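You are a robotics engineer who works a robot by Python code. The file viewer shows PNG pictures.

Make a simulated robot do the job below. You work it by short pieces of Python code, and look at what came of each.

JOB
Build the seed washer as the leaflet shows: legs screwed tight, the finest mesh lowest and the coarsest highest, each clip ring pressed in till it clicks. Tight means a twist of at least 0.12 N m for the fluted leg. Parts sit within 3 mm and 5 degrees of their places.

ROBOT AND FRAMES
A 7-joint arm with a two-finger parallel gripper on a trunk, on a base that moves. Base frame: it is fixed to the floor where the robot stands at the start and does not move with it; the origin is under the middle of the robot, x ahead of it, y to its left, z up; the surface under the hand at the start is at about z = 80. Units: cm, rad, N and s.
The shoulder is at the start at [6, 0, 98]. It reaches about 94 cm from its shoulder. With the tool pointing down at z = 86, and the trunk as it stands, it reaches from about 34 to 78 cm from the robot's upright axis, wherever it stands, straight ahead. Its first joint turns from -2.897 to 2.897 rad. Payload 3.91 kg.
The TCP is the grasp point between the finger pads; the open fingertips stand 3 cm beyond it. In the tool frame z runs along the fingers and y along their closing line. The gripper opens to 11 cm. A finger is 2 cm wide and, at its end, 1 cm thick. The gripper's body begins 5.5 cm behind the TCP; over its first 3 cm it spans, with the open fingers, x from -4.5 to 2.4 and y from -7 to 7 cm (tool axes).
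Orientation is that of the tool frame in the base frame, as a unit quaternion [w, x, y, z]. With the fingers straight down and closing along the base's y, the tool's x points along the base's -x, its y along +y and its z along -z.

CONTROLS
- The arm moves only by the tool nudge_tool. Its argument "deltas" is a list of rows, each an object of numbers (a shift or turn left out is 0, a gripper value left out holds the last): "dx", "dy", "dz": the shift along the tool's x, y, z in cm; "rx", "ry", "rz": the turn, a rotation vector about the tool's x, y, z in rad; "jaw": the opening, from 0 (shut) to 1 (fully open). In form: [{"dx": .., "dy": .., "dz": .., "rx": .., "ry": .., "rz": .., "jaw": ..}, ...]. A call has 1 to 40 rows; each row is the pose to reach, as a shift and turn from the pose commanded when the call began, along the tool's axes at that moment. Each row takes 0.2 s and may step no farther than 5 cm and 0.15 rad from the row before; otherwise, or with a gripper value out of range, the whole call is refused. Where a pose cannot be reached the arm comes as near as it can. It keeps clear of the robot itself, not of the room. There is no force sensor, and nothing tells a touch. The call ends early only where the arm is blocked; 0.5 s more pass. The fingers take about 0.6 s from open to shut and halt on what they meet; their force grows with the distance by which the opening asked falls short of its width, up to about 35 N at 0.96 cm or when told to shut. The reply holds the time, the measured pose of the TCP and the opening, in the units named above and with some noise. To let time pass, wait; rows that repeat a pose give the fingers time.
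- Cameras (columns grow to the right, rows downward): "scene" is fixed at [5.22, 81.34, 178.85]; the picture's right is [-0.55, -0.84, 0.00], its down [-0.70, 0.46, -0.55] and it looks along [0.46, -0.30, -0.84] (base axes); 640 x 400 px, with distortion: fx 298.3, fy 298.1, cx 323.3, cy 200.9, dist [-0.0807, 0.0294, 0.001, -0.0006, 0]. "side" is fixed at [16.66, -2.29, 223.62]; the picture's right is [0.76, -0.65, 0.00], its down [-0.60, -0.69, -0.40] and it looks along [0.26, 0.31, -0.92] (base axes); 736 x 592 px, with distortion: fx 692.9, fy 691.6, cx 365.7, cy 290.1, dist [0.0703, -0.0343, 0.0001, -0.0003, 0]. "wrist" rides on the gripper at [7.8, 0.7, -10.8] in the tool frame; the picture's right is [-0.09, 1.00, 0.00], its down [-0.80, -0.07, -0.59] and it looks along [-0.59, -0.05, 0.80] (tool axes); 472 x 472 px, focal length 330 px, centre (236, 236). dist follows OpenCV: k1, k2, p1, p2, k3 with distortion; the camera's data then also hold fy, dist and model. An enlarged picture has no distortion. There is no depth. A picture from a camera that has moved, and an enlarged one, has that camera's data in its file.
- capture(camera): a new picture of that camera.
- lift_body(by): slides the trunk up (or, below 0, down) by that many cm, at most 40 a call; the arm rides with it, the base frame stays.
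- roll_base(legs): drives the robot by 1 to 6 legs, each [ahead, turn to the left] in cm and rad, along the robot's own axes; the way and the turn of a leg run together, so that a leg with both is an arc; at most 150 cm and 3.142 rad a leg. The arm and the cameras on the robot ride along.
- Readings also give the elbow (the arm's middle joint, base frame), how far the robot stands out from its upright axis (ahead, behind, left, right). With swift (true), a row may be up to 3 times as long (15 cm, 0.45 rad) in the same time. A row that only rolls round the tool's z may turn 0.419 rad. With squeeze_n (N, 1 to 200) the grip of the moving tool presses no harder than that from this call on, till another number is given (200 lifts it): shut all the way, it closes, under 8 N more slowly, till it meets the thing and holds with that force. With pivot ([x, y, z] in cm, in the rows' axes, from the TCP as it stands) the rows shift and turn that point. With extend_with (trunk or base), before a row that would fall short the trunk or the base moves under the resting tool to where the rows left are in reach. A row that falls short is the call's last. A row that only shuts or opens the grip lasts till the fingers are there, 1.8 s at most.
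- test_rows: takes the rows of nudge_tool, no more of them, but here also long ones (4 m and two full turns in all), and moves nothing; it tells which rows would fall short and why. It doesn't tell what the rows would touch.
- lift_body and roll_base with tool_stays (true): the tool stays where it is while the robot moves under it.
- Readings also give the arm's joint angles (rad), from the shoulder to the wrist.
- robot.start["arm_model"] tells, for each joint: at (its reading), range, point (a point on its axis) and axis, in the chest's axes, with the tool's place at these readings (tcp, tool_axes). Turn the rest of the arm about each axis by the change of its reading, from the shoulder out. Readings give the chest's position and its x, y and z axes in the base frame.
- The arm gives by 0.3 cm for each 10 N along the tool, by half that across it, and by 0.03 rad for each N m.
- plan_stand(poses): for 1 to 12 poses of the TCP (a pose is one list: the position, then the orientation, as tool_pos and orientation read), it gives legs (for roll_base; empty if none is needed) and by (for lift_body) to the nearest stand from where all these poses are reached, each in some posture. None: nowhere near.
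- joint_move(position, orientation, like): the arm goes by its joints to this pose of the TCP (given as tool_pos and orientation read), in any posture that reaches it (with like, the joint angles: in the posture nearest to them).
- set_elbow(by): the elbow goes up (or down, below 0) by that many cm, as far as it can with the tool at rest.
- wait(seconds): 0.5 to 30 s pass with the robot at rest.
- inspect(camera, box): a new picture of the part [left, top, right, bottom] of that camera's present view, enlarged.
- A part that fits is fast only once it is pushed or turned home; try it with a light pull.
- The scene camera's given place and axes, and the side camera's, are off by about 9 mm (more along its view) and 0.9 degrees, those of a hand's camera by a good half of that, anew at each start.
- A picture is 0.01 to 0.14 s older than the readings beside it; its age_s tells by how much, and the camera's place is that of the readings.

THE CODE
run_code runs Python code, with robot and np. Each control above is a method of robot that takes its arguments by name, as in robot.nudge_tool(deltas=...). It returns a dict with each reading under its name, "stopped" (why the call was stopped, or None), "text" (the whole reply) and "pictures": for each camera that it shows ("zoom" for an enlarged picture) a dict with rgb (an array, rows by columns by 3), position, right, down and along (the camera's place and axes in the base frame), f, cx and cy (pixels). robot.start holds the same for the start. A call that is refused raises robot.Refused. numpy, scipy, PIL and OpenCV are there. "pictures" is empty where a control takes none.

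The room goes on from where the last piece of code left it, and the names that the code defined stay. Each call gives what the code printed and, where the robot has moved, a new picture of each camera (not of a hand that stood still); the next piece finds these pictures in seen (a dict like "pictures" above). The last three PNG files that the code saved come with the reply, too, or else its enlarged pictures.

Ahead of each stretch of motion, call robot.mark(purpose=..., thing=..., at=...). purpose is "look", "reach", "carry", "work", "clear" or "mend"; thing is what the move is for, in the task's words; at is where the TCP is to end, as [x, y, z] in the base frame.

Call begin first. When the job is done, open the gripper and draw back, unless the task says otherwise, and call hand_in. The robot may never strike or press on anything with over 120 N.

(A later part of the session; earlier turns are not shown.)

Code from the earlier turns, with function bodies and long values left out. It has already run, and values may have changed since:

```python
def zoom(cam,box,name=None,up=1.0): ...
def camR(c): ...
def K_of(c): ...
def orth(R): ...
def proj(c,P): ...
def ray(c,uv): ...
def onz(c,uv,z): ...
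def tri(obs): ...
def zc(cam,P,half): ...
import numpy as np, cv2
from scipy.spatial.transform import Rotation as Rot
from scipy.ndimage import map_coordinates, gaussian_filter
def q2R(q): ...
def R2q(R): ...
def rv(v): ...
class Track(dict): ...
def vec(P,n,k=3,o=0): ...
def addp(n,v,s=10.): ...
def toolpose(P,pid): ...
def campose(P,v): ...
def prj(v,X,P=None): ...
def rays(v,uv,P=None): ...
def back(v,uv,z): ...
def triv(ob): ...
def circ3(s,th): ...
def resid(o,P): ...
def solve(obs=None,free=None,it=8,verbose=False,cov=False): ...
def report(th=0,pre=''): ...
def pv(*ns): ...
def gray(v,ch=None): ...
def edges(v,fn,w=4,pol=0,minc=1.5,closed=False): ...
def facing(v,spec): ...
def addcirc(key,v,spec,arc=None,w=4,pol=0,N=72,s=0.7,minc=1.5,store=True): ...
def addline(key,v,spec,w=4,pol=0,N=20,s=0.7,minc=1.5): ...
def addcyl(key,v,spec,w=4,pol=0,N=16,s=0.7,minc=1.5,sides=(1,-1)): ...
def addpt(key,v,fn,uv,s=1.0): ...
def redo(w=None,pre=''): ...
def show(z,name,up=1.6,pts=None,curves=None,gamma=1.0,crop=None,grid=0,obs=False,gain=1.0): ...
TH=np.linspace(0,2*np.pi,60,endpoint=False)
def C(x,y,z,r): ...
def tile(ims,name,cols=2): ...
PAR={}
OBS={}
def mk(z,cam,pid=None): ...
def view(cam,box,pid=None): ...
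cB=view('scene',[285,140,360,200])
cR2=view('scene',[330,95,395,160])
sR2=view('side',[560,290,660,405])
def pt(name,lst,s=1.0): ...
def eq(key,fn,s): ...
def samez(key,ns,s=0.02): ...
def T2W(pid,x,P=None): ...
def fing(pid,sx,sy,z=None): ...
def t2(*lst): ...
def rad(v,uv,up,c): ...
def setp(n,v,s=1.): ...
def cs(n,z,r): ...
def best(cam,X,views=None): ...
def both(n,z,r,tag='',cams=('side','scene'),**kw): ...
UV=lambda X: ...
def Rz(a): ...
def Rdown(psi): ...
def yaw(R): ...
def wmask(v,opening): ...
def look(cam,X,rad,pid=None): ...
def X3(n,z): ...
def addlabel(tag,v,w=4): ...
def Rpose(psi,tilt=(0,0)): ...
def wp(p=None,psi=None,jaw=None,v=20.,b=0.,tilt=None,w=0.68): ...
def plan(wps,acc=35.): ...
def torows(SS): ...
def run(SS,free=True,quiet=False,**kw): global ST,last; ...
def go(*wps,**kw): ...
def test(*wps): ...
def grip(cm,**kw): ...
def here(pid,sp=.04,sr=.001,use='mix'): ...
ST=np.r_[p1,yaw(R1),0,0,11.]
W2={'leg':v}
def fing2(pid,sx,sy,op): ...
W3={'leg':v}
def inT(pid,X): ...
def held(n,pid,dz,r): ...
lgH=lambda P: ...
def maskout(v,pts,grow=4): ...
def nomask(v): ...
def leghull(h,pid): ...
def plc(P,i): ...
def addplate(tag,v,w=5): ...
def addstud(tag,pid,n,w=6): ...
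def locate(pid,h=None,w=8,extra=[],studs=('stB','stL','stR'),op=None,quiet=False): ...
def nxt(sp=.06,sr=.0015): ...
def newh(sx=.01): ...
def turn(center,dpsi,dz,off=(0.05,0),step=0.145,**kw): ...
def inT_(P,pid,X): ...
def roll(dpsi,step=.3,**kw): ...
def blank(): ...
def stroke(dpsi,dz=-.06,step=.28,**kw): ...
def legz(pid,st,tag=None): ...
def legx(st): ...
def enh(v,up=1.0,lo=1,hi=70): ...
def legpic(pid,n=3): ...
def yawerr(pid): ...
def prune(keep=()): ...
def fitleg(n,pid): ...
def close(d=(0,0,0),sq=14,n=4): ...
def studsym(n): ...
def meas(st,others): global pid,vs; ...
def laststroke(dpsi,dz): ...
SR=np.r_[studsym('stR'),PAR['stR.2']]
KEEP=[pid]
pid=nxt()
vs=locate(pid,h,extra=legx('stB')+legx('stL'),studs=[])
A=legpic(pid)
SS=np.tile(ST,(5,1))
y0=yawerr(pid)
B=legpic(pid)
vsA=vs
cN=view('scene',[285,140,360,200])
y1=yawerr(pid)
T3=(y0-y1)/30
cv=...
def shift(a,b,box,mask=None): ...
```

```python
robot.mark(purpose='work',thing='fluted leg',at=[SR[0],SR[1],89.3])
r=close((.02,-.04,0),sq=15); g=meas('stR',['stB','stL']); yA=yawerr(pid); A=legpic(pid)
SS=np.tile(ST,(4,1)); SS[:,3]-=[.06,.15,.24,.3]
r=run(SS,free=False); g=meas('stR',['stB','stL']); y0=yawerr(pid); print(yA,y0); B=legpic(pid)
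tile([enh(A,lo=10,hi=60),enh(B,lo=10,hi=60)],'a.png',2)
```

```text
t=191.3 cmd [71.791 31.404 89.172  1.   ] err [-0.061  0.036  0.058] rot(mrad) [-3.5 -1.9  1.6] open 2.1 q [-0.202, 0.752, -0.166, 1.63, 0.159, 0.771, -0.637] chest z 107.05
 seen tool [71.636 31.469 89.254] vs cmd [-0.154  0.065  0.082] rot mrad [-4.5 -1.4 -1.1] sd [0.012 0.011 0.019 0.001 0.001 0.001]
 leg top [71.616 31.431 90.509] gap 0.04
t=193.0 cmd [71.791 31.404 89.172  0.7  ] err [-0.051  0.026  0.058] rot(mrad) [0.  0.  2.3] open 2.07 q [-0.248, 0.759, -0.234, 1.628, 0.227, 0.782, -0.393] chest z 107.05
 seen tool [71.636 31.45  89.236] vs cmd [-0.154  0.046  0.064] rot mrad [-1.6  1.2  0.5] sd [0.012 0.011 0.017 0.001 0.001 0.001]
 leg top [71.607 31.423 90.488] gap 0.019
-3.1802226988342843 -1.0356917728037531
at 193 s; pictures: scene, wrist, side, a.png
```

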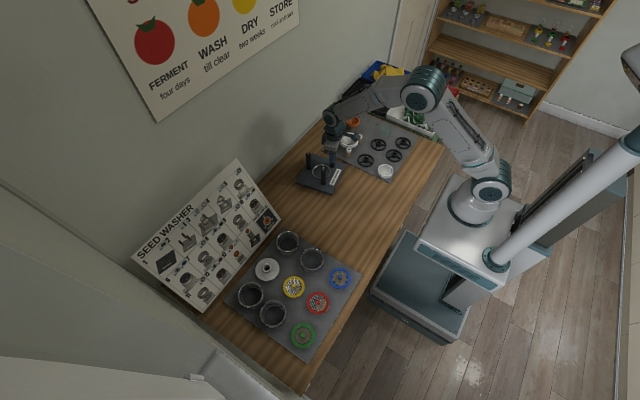

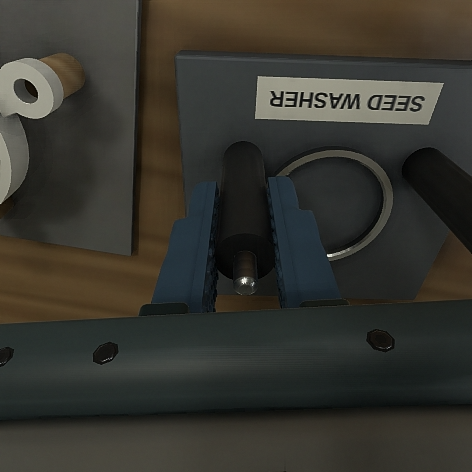

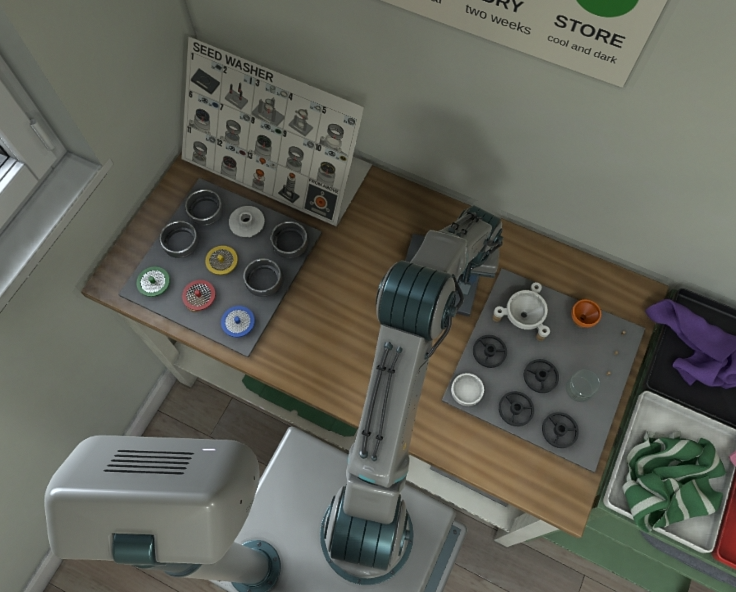

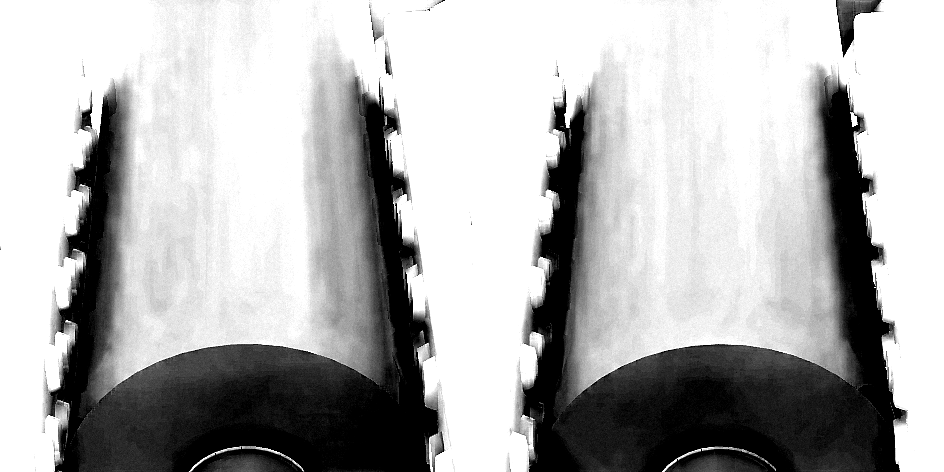

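```python
def unwrap(v,st):
    pid=v['pid']; p,R=toolpose(PAR,pid); th=np.radians(np.arange(-60,60.1,.5)); zz=np.arange(.25,4.5,.02)
    top=inT(pid,np.r_[vec(PAR,st,2),PAR['bZ']+8.48]); top[1]=-.01
    X=np.stack([top[0]+1.09*np.cos(th)[None]+0*zz[:,None],top[1]+1.09*np.sin(th)[None]+0*zz[:,None],top[2]+zz[:,None]+0*th[None]],-1)
    uv=prj(v,T2W(pid,X.reshape(-1,3))).reshape(len(zz),len(th),2)-.5
    g=np.log(map_coordinates(np.asarray(v['rgb'],float).mean(2),[uv[...,1],uv[...,0]],order=1)+2)
    return gaussian_filter(g,(2,1))-gaussian_filter(g,(10,10))
def vis(u,k=4000): return cv2.resize(np.dstack([np.clip(128+u*k,0,255)]*3).astype(np.uint8),None,fx=2,fy=2)
B=legpic(pid,8); uA,uB=unwrap(A,'stR'),unwrap(B,'stR')
tile([vis(uA),vis(uB)],'a.png',2)
a=uA[25:150].mean(0); b=uB[25:150].mean(0)
cc=[np.corrcoef(a[50:190],b[50+k:190+k])[0,1] for k in range(-45,46)]
print([(k/2,round(c,2)) for k,c in zip(range(-45,46),cc)][::3])
```

```text
[(-22.5, np.float64(-0.4)), (-21.0, np.float64(-0.18)), (-19.5, np.float64(0.18)), (-18.0, np.float64(0.34)), (-16.5, np.float64(0.3)), (-15.0, np.float64(0.27)), (-13.5, np.float64(0.35)), (-12.0, np.float64(0.5)), (-10.5, np.float64(0.62)), (-9.0, np.float64(0.63)), (-7.5, np.float64(0.54)), (-6.0, np.float64(0.42)), (-4.5, np.float64(0.26)), (-3.0, np.float64(0.08)), (-1.5, np.float64(-0.11)), (0.0, np.float64(-0.33)), (1.5, np.float64(-0.49)), (3.0, np.float64(-0.48)), (4.5, np.float64(-0.37)), (6.0, np.float64(-0.34)), (7.5, np.float64(-0.37)), (9.0, np.float64(-0.38)), (10.5, np.float64(-0.33)), (12.0, np.float64(-0.23)), (13.5, np.float64(-0.05)), (15.0, np.float64(0.27)), (16.5, np.float64(0.55)), (18.0, np.float64(0.7)), (19.5, np.float64(0.66)), (21.0, np.float64(0.52)), (22.5, np.float64(0.34))]
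at 193 s; pictures: a.png
```

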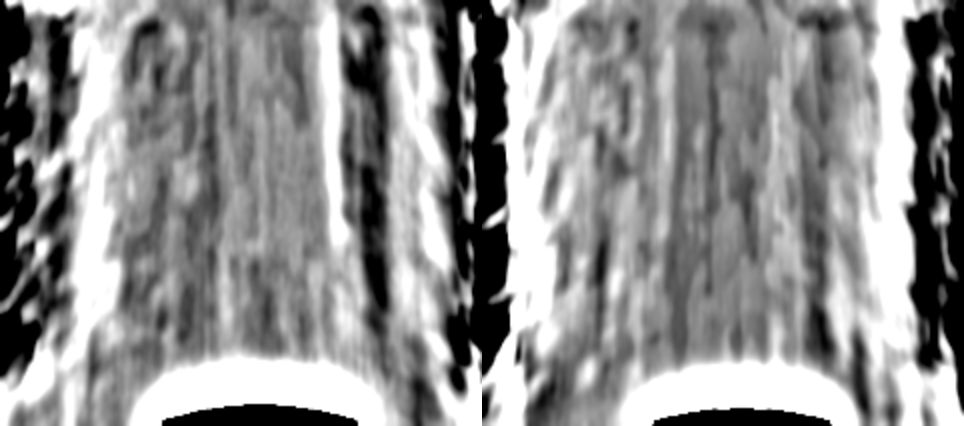

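```python
A=B; uA=uB; yA=y0
SS=np.tile(ST,(3,1)); SS[:,3]-=[.07,.17,.24]
r=run(SS,free=False); B0=view('wrist',[0,0,472,472],None); g=meas('stR',['stB','stL']); y0=yawerr(pid); print(yA,y0); B=legpic(pid,8); uB=unwrap(B,'stR')
tile([vis(uA),vis(uB)],'a.png',2)
```

```text
t=193.9 cmd [71.791 31.404 89.172  0.46 ] err [-0.111  0.036  0.118] rot(mrad) [-2.9  3.4  8.1] open 2.15 q [-0.284, 0.764, -0.286, 1.628, 0.279, 0.792, -0.195] chest z 107.04
 seen tool [71.664 31.458 89.298] vs cmd [-0.127  0.054  0.125] rot mrad [-3.8  3.9  6.4] sd [0.011 0.01  0.015 0.001 0.001 0.001]
 leg top [71.611 31.436 90.499] gap 0.029
-1.0356917728037531 5.4930292525029225
at 194 s; pictures: scene, wrist, side, a.png
```

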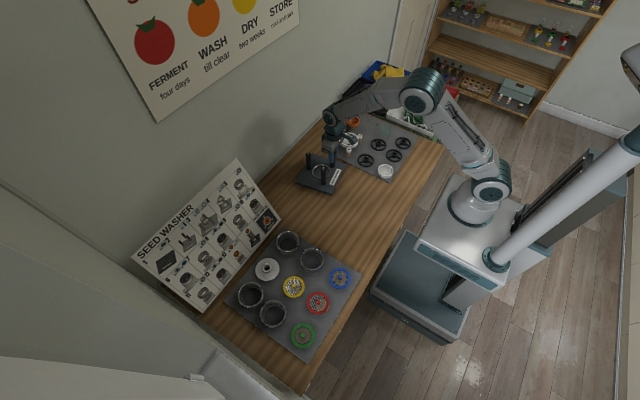

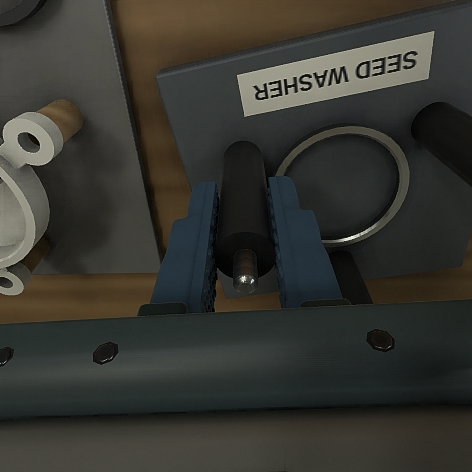

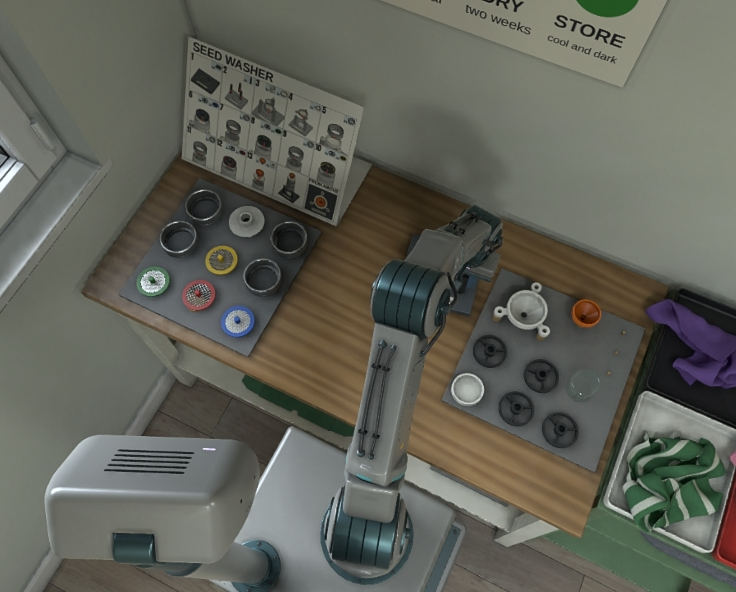

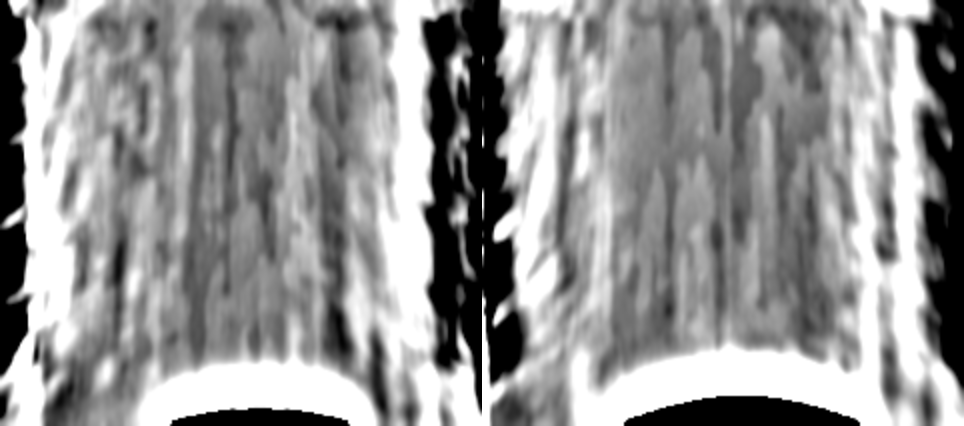

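```python
robot.mark(purpose='clear',thing='fluted leg',at=[ST[0],ST[1],98])
r=grip(4.0); g=meas('stR',['stB','stL']); y1=yawerr(pid); T3=(y0-y1)/30; print('yaw',y0,y1,'torque',T3)
KEEP.append(pid); pS=pid; vsS=vs
vE=[look('wrist',X3('ear2',84.9),1.8,pid),look('wrist',X3('ear1',84.9),1.8,pid),look('wrist',X3('stL',82),2.5,pid)]
vG=look('scene',T2W(pid,[0,0,-5]),9); vG2=look('side',T2W(pid,[0,0,-5]),9)
bx=lambda x0,x1,y0,y1,z:T2W(pid,np.array([[x0+(x1-x0)*t,y,z] for t in np.linspace(0,1,12) for y in(y0,y1)]+[[x,y0+(y1-y0)*t,z] for t in np.linspace(0,1,24) for x in(x0,x1)]))
show(vG,'a.png',1.8,curves=[bx(-2.4,2.4,-7,7,-5.5),bx(-4.5,-2.4,-2.5,2.5,-5.5)],gamma=.6)
```

```text
t=194.9 cmd [71.791 31.404 89.172  0.46 ] err [-0.221 -0.014  0.248] rot(mrad) [ 0.6  6.3 -0.1] open 4.01 q [-0.288, 0.764, -0.29, 1.628, 0.281, 0.794, -0.187] chest z 107.05
 seen tool [71.602 31.509 89.371] vs cmd [-0.188  0.105  0.198] rot mrad [-1.4  6.4 -3. ] sd [0.011 0.01  0.015 0.001 0.001 0.001]
 leg top [71.638 31.416 90.483] gap 0.013
yaw 5.4930292525029225 -4.5954051917754155 torque 0.3362811481426113
at 195 s; pictures: scene, wrist, side, a.png
```

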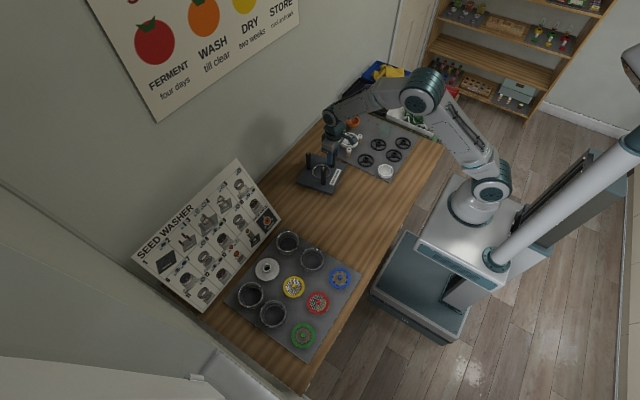

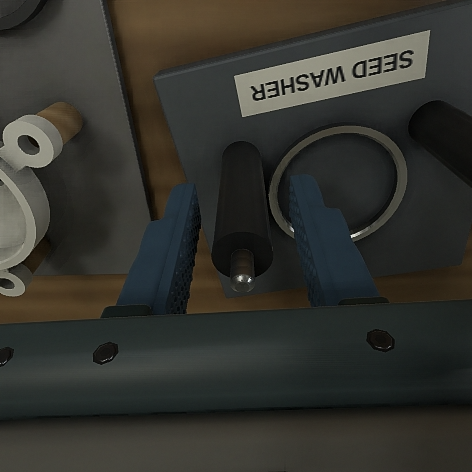

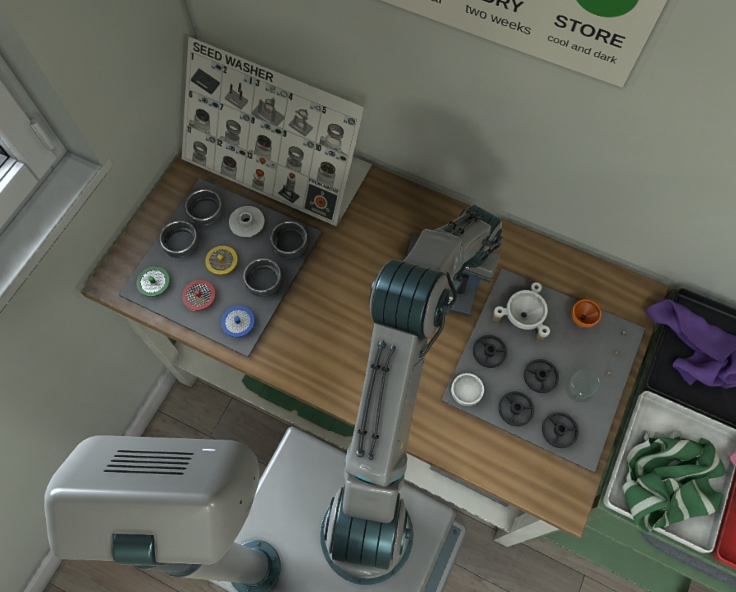

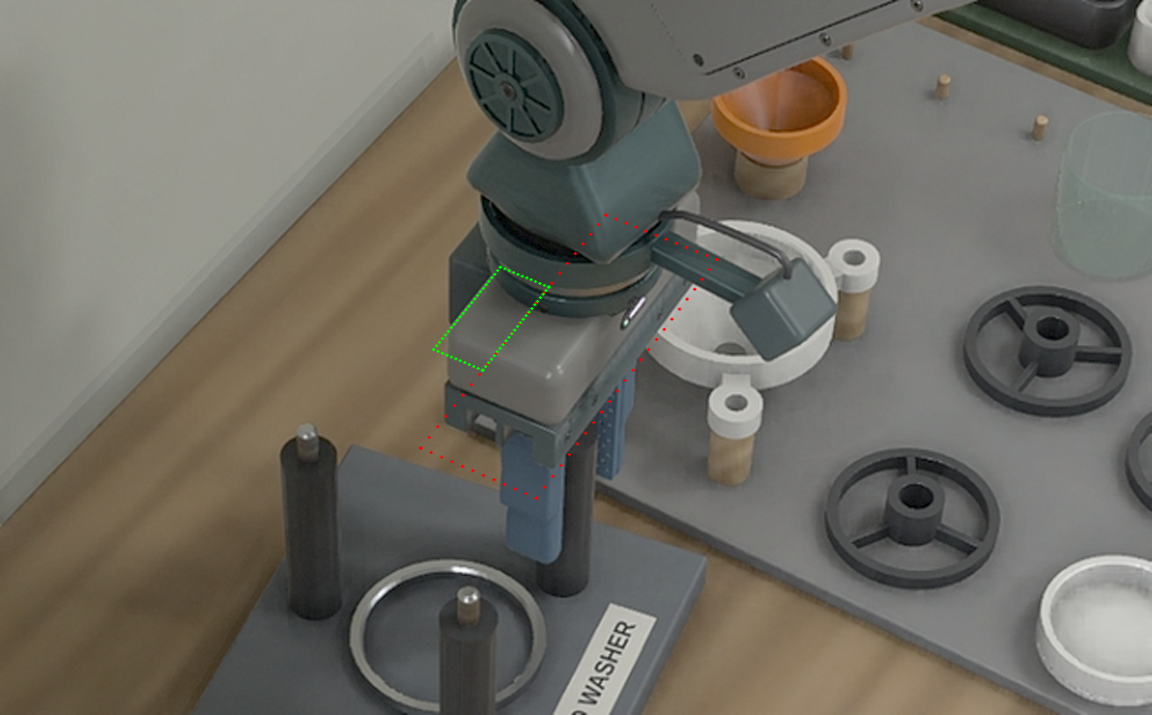

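```python
prune()
solve(); pv(*'zm bZ riZ dish diR diZ hop hoR hoZ earZ ear1 ear2 ear3 fun fuZ svZ meZ clZ hbZ lidZ lbZ kblue'.split())
setp('bea',[75.1,-.9],3); setp('beR',2.8,1); setp('beZ',85.9,1)
vbs=look('side',X3('bea',83),5); vbc=look('scene',X3('bea',83),5)
X,e=triv([(sR2,np.array([390,756])/1.6),(cR2,np.array([917,385])/2)]); print(X,e); setp('bea',X[:2],3); setp('beZ',X[2],1)
cv=[C(*X3('bea','beZ'),2.8),C(*X3('bea','zm'),2.8)]
tile([show(W3['bea'],None,1.3,curves=cv,gamma=.7,grid=50),show(sR2,None,1.9,curves=cv,gamma=.7,crop=[100,330,420,589],grid=50),show(vbc,None,2.4,curves=cv,gamma=.7,crop=[200,80,440,320],grid=50)],'a.png',3)
```

```text
zm [80.762] +- [0.058]
bZ [81.998] +- [0.057]
riZ [82.564] +- [0.053]
dish [57.23  14.057] +- [0.026 0.025]
diR [3.292] +- [0.009]
diZ [82.372] +- [0.057]
hop [78.105 18.134] +- [0.032 0.024]
hoR [4.194] +- [0.022]
hoZ [85.433] +- [0.069]
earZ [84.819] +- [0.06]
ear1 [83.421 20.43  84.81 ] +- [0.029 0.025 0.076]
ear2 [73.463 21.583 84.81 ] +- [0.027 0.024 0.077]
ear3 [77.429 12.375 84.812] +- [0.029 0.026 0.077]
fun [86.767  9.374] +- [0.031 0.028]
fuZ [85.651] +- [0.061]
svZ [84.119] +- [0.062]
meZ [82.016] +- [0.063]
clZ [81.561] +- [0.055]
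hbZ [82.475] +- [0.103]
lidZ [81.793] +- [0.075]
lbZ [83.397] +- [0.073]
kblue [29.999 57.41  83.37 ] +- [0.079 0.098 0.228]
[75.083 -0.659 85.842] [0.061 0.061]
at 195 s; pictures: a.png
```

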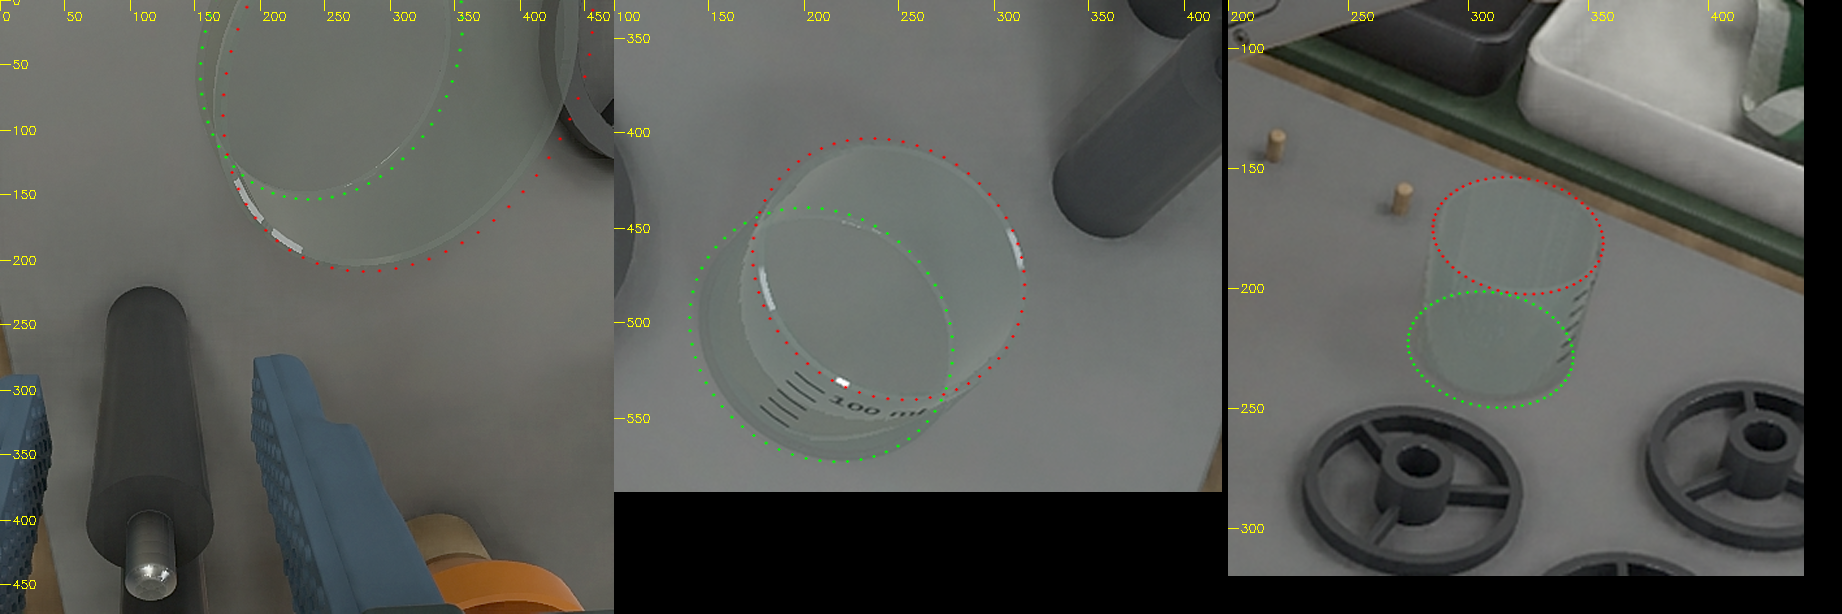

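```python
setp('beR',2.7,1); setp('beZ',85.76,1)
for nm,vv in (('3',W3['bea']),('2',W2['bea'])): addcirc(nm+'bea',vv,cs('bea','beZ','beR'),arc=(110,250),w=10,minc=.8)
addcirc('0beaS',sR2,cs('bea','beZ','beR'),arc=(110,250),w=4,minc=.8); addcirc('0beaC',vbc,cs('bea','beZ','beR'),arc=(110,250),w=3,minc=.8); addcirc('0beaSb',sR2,cs('bea','zm','beR'),arc=(-60,60),w=4,minc=.5)
fb=lambda k:k.startswith('be'); sb={k:o for k,o in OBS.items() if 'bea' in k}; solve(sb,fb)
for k in list(sb): OBS[k]['redo'](3)
solve({k:o for k,o in OBS.items() if 'bea' in k},fb); pv('bea','beR','beZ')
PSD=0.581; E=np.array([-.13,.06,.10])
def tx(psi): return Rdown(psi)[:,0]
D=np.r_[vec(PAR,'dish',2),PAR['diZ']-.8+3]-.4*tx(PSD); print(D)
robot.mark(purpose='reach',thing='dish',at=list(D))
c=D-E
W=[wp([ST[0],ST[1],97.5],v=14,b=2),wp([c[0],c[1],94.5],psi=PSD,jaw=8.4,b=6),wp(c,v=9)]
if 'every row' in test(*W): r=go(*W)
pid=nxt(); vd=look('wrist',X3('dish',81.8),5,pid)
show(vd,'a.png',1.6,curves=[C(*X3('dish','diZ'),PAR['diR']),C(*X3('dish','zm'),PAR['diR'])],gamma=.8,grid=50)
```

```text
bea [75.113 -0.779] +- [0.005 0.007]
beR [2.704] +- [0.007]
beZ [85.865] +- [0.02]
[57.565 14.276 84.572]
15 rows: every row is in reach
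t=198.4 cmd [57.695 14.216 84.472  0.581] err [-0.155 -0.116  0.188] rot(mrad) [ 3.8  1.1 -0.8] open 8.36 q [0.0, 0.548, -0.182, 2.323, 0.346, 0.295, -0.668] chest z 107.08
at 198 s; pictures: scene, wrist, side, a.png
```

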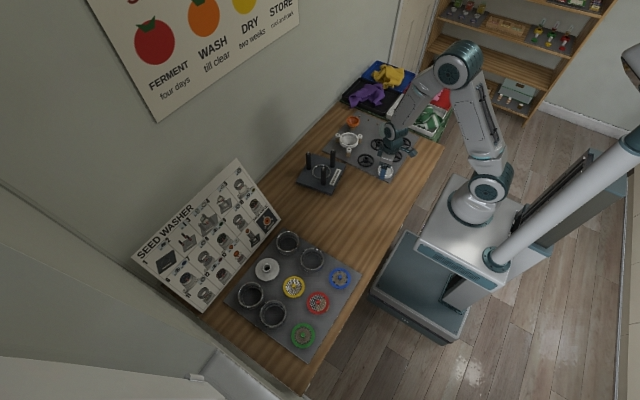

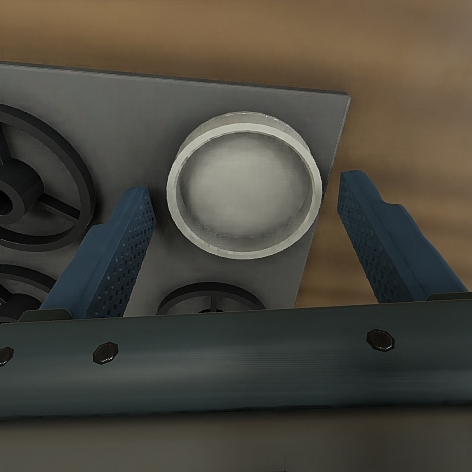

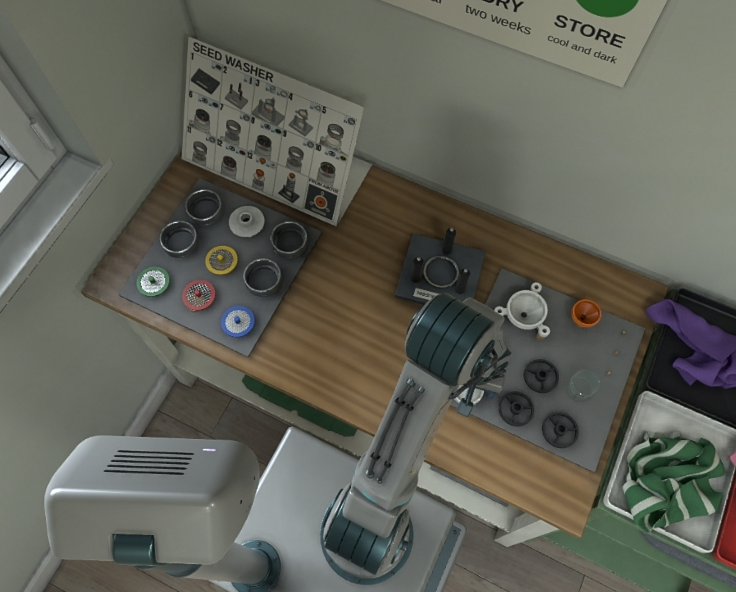

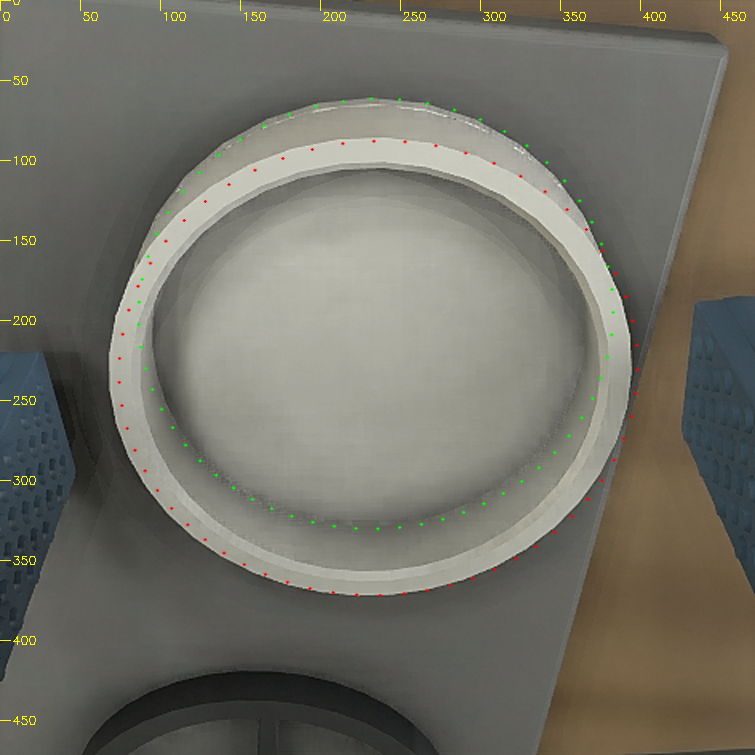

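```python
def sub(tag): return {k:o for k,o in OBS.items() if k.startswith(tag)}
def fit(tag,frees,w2=3):
    fr=lambda k:any(k==f or k.startswith(f+'.') for f in frees)
    solve(sub(tag),fr); redo(w2+2,tag); solve(sub(tag),fr); redo(w2,tag); solve(sub(tag),fr); report(1.0,tag)
def seen_(pid):
    p,R=toolpose(PAR,pid); e=p-ST[:3]; print(' seen tool',p,'vs cmd',e,'rot',(1000*Rot.from_matrix(R@Rpose(ST[3],ST[4:6]).T).as_rotvec()).round(1)); return e
t=pid+'_'; addcirc(t+'d',vd,cs('dish','diZ','diR'),w=9,pol=-1); addcirc(t+'db',vd,cs('dish','zm','diR'),arc=(-50,50),w=6) if False else None
fit(t,[pid,'diR']); seen_(pid); pv('diR'); q=inT(pid,X3('dish','diZ')); print('dish top in tool',q)
want=np.array([.4,0,2.2]); d=toolpose(PAR,pid)[1]@(q-want); print(d)
r=close(d,sq=12)
def fitheld(name,pid,init,circs,rad,sig=(.3,.1,.3,.02,.02),at=None,frees=[]):
    addp(name,init,sig); t=pid+'_'+name
    v=look('wrist',T2W(pid,init[:3] if at is None else at),rad,pid)
    for i,(dz,r_,arc,pol) in enumerate(circs): addcirc(t+str(i),v,held(name,pid,dz,r_),arc=arc,w=9,pol=pol)
    fit(t,[name]+frees); print(' in hand',vec(PAR,name,5)); return v
pid=nxt(); v=fitheld('hd',pid,[*want,0,0],[(0,'diR',None,-1)],5)
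CEN=vec(PAR,'ring',2)
c=np.r_[CEN,96.5]-.4*tx(PSD)-E
W=[wp([ST[0],ST[1],97.5],v=14,b=5),wp([c[0],c[1],97.5],b=2.5),wp([c[0],c[1],95.9],v=6)]
if 'every row' in test(*W) and 6.3<r['opening']<6.8:
    robot.mark(purpose='carry',thing='dish',at=[c[0],c[1],85.8]); r=go(*W)
    pid=nxt(.08,.002); v2=fitheld('hd2',pid,vec(PAR,'hd',5),[(0,'diR',None,-1)],5)
    def hull(h,pid,r_,z0,z1): return np.r_[circ3(held(h,pid,z0,r_)(PAR),TH),circ3(held(h,pid,z1,r_)(PAR),TH)]
    LEGS=legx('stB')+legx('stL')+legx('stR')
    vs=locate(pid,None,extra=LEGS+[hull('hd2',pid,3.4,0,-1.6)],studs=[])
    print('dish',held('hd2',pid,0,0)(PAR)[0],'ring',CEN)
    tile([show(x,None,1.,obs=True,gamma=.7) for x in [v2]+vs],'a.png',3)
```

```text
seen tool [57.501 14.194 84.669] vs cmd [-0.193 -0.022  0.197] rot [ 4.1  1.1 -0.8]
diR [3.314] +- [0.015]
dish top in tool [0.305 0.024 2.297]
[ 0.066  0.073 -0.096]
t=200.2 cmd [57.761 14.289 84.375  0.581] err [0.039 0.011 0.085] rot(mrad) [ 3.8  1.1 -0.8] open 6.5 q [-0.002, 0.553, -0.182, 2.318, 0.346, 0.295, -0.667] chest z 107.08
 in hand [ 0.464 -0.004  2.164  0.003  0.003]
14 rows: every row is in reach
t=203.4 cmd [71.747 37.369 95.9    0.581] err [-0.187  0.131  0.03 ] rot(mrad) [ 1.3  2.5 -0.8] open 6.5 q [-0.356, 0.723, -0.276, 1.473, 0.223, 0.976, -0.162] chest z 107.06
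 in hand [ 0.465 -0.005  2.165  0.002  0.002]
 seen tool [71.511 37.461 96.02 ] vs cmd [-0.235  0.092  0.12 ] rot mrad [ 0.6  3.  -4.1] sd [0.026 0.026 0.025 0.002 0.002 0.001]
dish [71.118 37.205 93.855] ring [71.282 37.209]
at 203 s; pictures: scene, wrist, side, a.png
```

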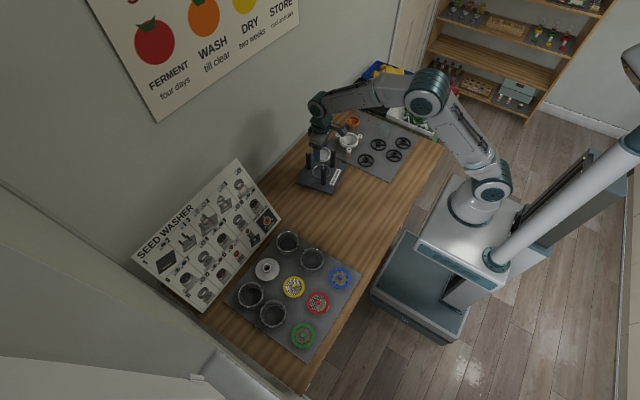

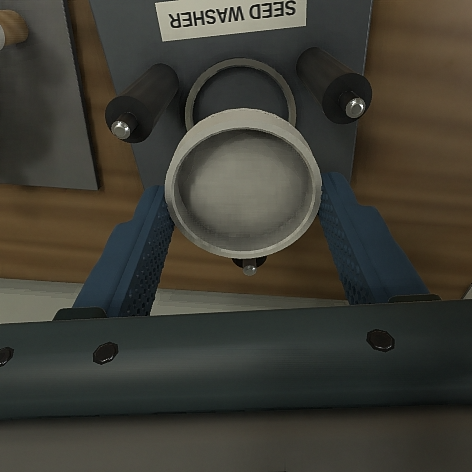

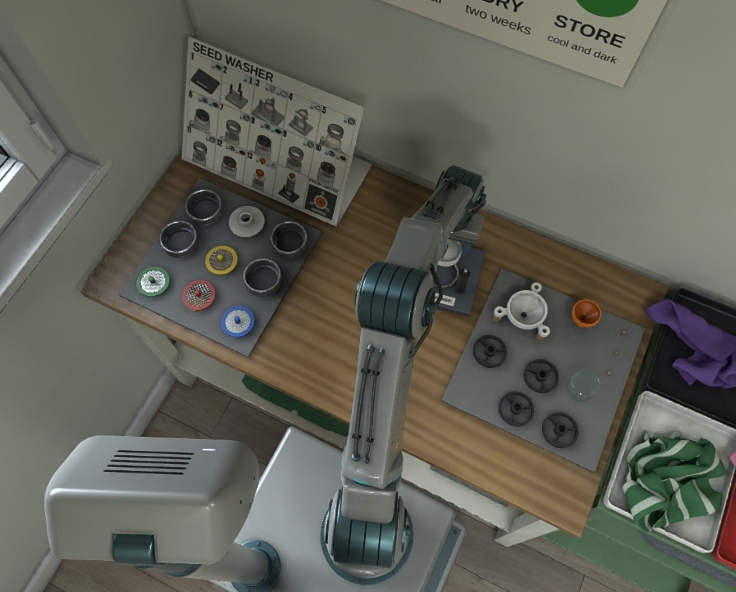

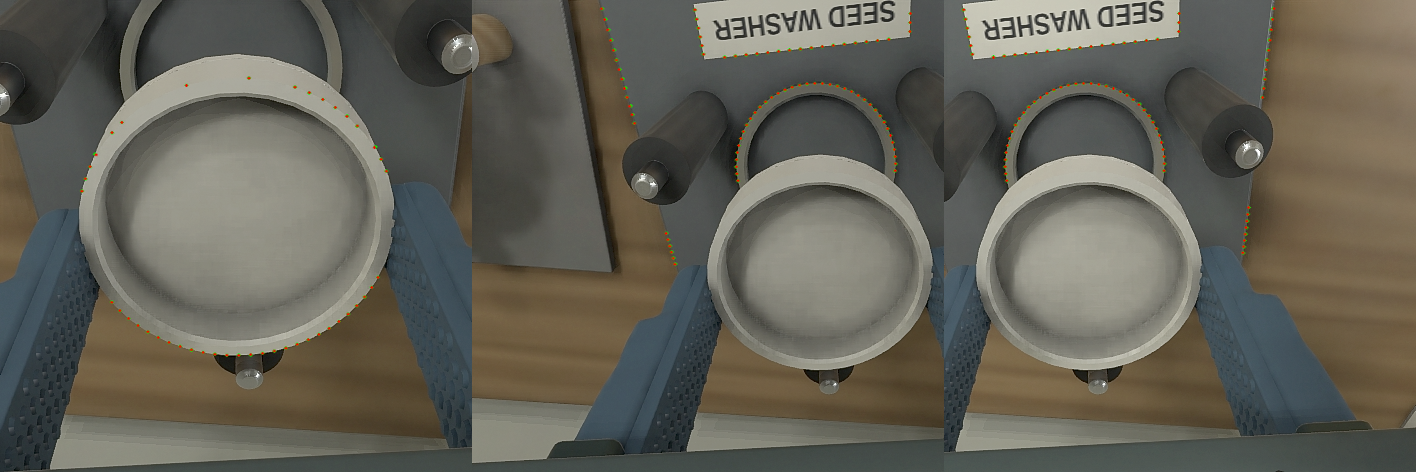

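```python
KEEP.append(pid); pD=pid
vP={s:look('wrist',X3(s,91.9),1.6,pid) for s in('stB','stL','stR')}
dc=held('hd2',pid,0,0)(PAR)[0]; d=np.r_[CEN-dc[:2],84.45-dc[2]]; tg=ST[:3]+d
r=go(wp([tg[0],tg[1],ST[2]-1.5],v=6,b=1),wp(tg,v=8))
pid=nxt(.08,.002); v2=fitheld('hd3',pid,vec(PAR,'hd',5),[(0,'diR',(80,280),-1)],5)
vs=locate(pid,None,extra=LEGS+[hull('hd3',pid,3.4,0,-1.6)],studs=[])
print('dish',held('hd3',pid,0,0)(PAR)[0],'ring',CEN)
vc=look('scene',X3('ring',87),7)
tile([show(x,None,1.,obs=True,gamma=.7) for x in vs]+[show(vc,None,1.4,gamma=.6,crop=[140,30,500,367])],'a.png',3)
```

```text
t=205.5 cmd [71.911 37.374 86.495  0.581] err [-0.141  0.156  0.005] rot(mrad) [ 3.3  3.1 -0.8] open 6.5 q [-0.342, 0.874, -0.258, 1.496, 0.279, 0.808, -0.204] chest z 107.05
 in hand [ 0.449 -0.003  2.182  0.003  0.002]
 seen tool [71.849 37.446 86.557] vs cmd [-0.062  0.072  0.062] rot mrad [ 4.6  5.3 -4.1] sd [0.007 0.008 0.009 0.001 0.001 0.001]
p45_1pl3 cur 12 1.61
dish [71.463 37.209 84.376] ring [71.282 37.209]
at 205 s; pictures: scene, wrist, side, a.png
```

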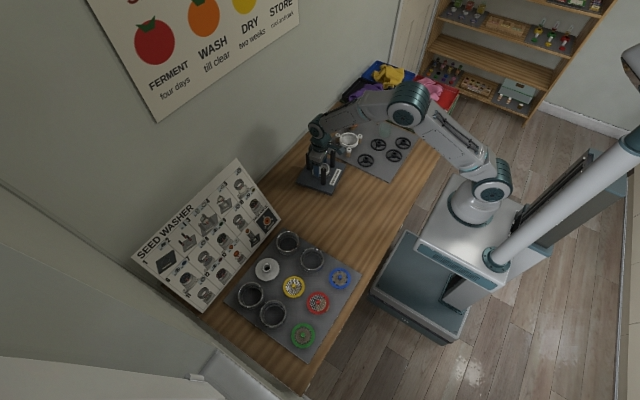

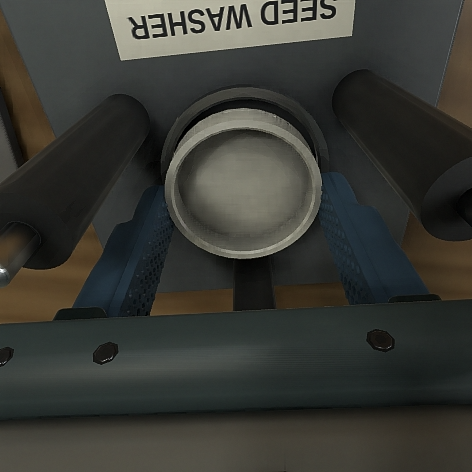

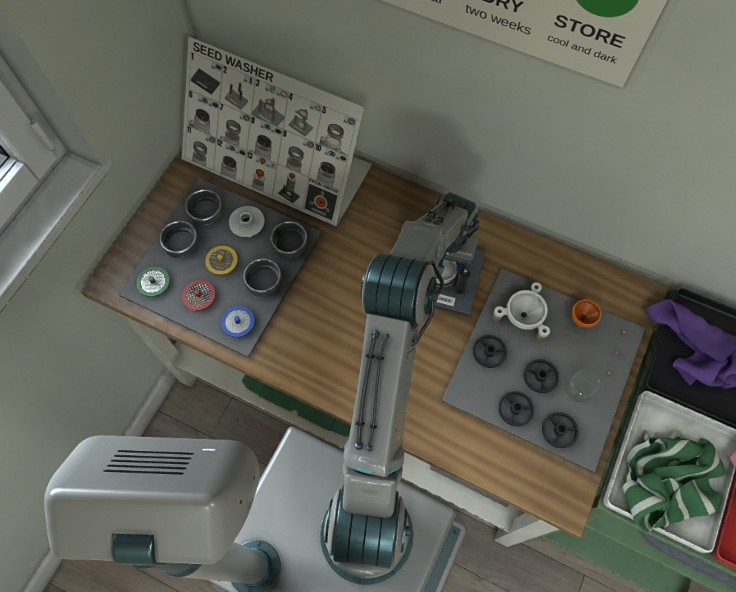

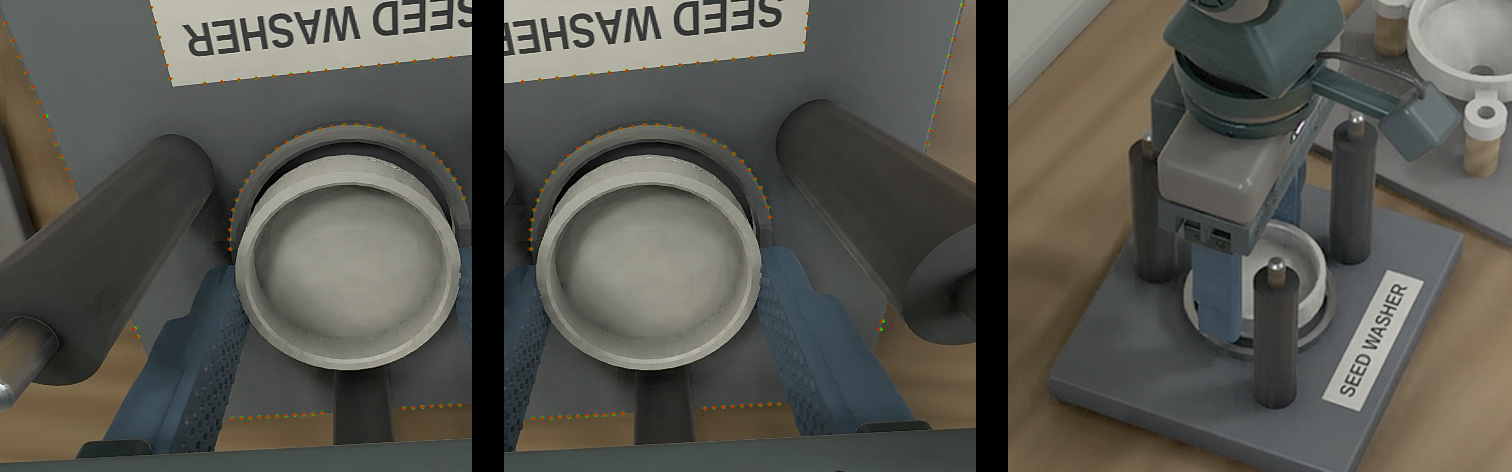

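```python
dc=held('hd3',pid,0,0)(PAR)[0]; d=np.r_[(CEN-dc[:2])*.85,83.57-dc[2]]; tg=ST[:3]+d
r=go(wp([tg[0],tg[1],ST[2]-.1],v=2,b=.1),wp(tg,v=1.5),free=False)
pid=nxt(.08,.002); v2=fitheld('hd4',pid,vec(PAR,'hd',5),[(0,'diR',(80,280),-1)],5)
vs=locate(pid,None,extra=LEGS+[hull('hd4',pid,3.4,0,-1.6)],studs=[])
print('dish',held('hd4',pid,0,0)(PAR)[0],'ring',CEN)
tile([show(x,None,1.,obs=True,gamma=.6) for x in vs],'a.png',2)
```

```text
t=206.5 cmd [71.758 37.374 85.688  0.581] err [-0.188 -0.064  0.072] rot(mrad) [ 3.8  1.1 -0.8] open 6.5 q [-0.34, 0.881, -0.255, 1.506, 0.283, 0.791, -0.206] chest z 107.05
 in hand [ 0.452 -0.004  2.177  0.002  0.002]
 seen tool [71.628 37.384 85.812] vs cmd [-0.13   0.01   0.123] rot mrad [ 5.4  5.2 -3.9] sd [0.006 0.007 0.009 0.001 0.001 0.001]
p46_1pl3 cur 9 1.45
dish [71.24  37.146 83.636] ring [71.282 37.209]
at 207 s; pictures: scene, wrist, side, a.png
```

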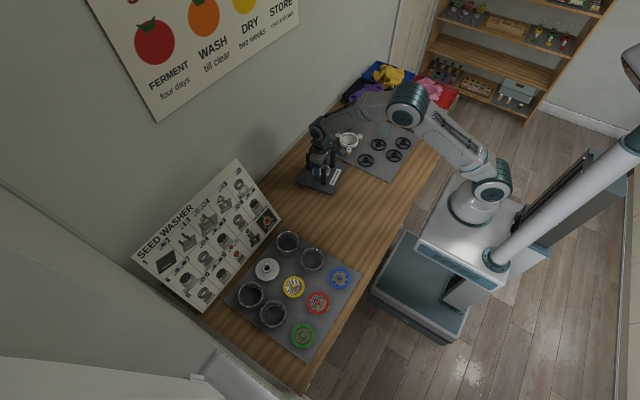

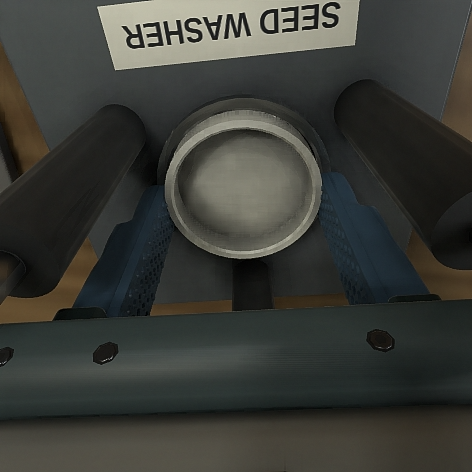

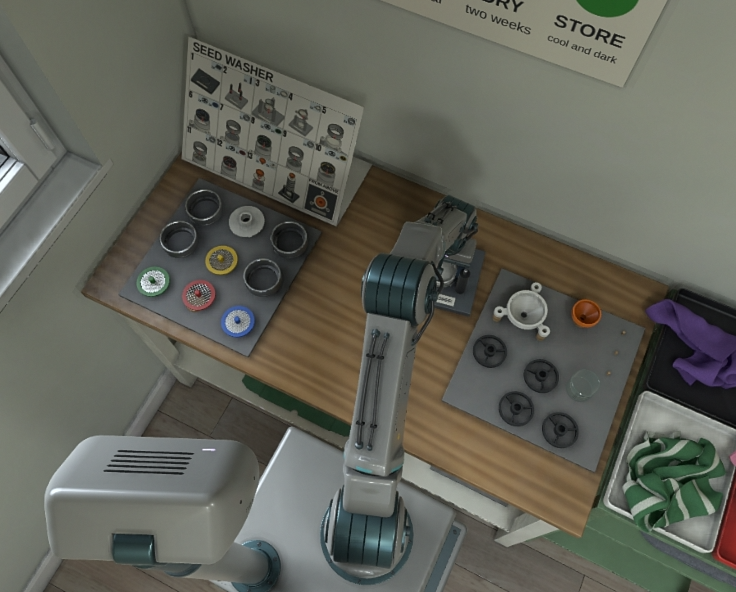

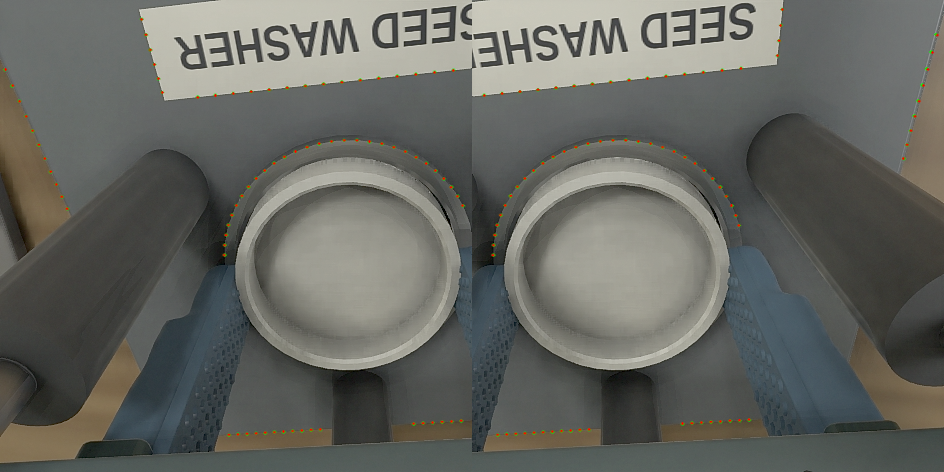

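```python
robot.mark(purpose='clear',thing='dish',at=[ST[0],ST[1],97])
s=ST.copy(); s[2]-=.07; s2=s.copy(); s2[6]=7.5
r=run([s,s2],free=False)
pid=nxt(.08,.002); DH=[np.r_[C(*CEN,83.7,3.4),C(*CEN,82,3.4)]]
vs=locate(pid,None,extra=LEGS+DH,studs=[]); vd=look('wrist',X3('ring',83),4.3,pid)
setp('dish2',[*CEN,83.6],.3); t=pid+'_d'; addcirc(t,vd,lambda P:(vec(P,'dish2'),P['diR']),arc=(60,300),w=9,pol=-1); fit(t,['dish2']); pv('dish2'); vDish=vd
Bk=np.r_[vec(PAR,'bea',2),PAR['beZ']+1.0]; c=Bk-np.array([-.13,.04,.1])
robot.mark(purpose='reach',thing='beaker',at=list(Bk))
W=[wp([ST[0],ST[1],98.5],v=12,b=3),wp([c[0],c[1],96],psi=PSD,b=6),wp(c,v=9)]
if 'every row' in test(*W): r=go(*W)
pid=nxt(); vb=look('wrist',X3('bea',84),5,pid)
d2=vec(PAR,'dish2')
tile([show(vDish,None,1.5,curves=[C(*d2,3.0),C(d2[0],d2[1],d2[2]-.15,2.85),C(d2[0],d2[1],82.3,2.85)],gamma=1,grid=50),show(vb,None,1.5,curves=[C(*X3('bea','beZ'),PAR['beR']),C(*X3('bea','zm'),PAR['beR'])],gamma=.8,grid=50)],'a.png')
```

```text
t=207.2 cmd [71.758 37.374 85.618  0.581] err [-0.168 -0.004  0.102] rot(mrad) [ 3.8  1.1 -0.8] open 7.49 q [-0.34, 0.881, -0.255, 1.51, 0.283, 0.785, -0.208] chest z 107.05
 seen tool [71.577 37.311 85.697] vs cmd [-0.18  -0.063  0.078] rot mrad [ 5.5  4.9 -3.7] sd [0.006 0.007 0.008 0.001 0.001 0.001]
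p47_1pl3 cur 8 1.31
dish2 [71.222 37.16  83.48 ] +- [0.014 0.009 0.017]
20 rows: every row is in reach
t=211.6 cmd [75.243 -0.819 86.764  0.581] err [-0.053  0.089  0.016] rot(mrad) [ 3.8  1.1 -0.8] open 7.49 q [0.305, 0.764, -0.293, 1.731, 0.323, 0.695, -0.955] chest z 107.03
at 212 s; pictures: scene, wrist, side, a.png
```

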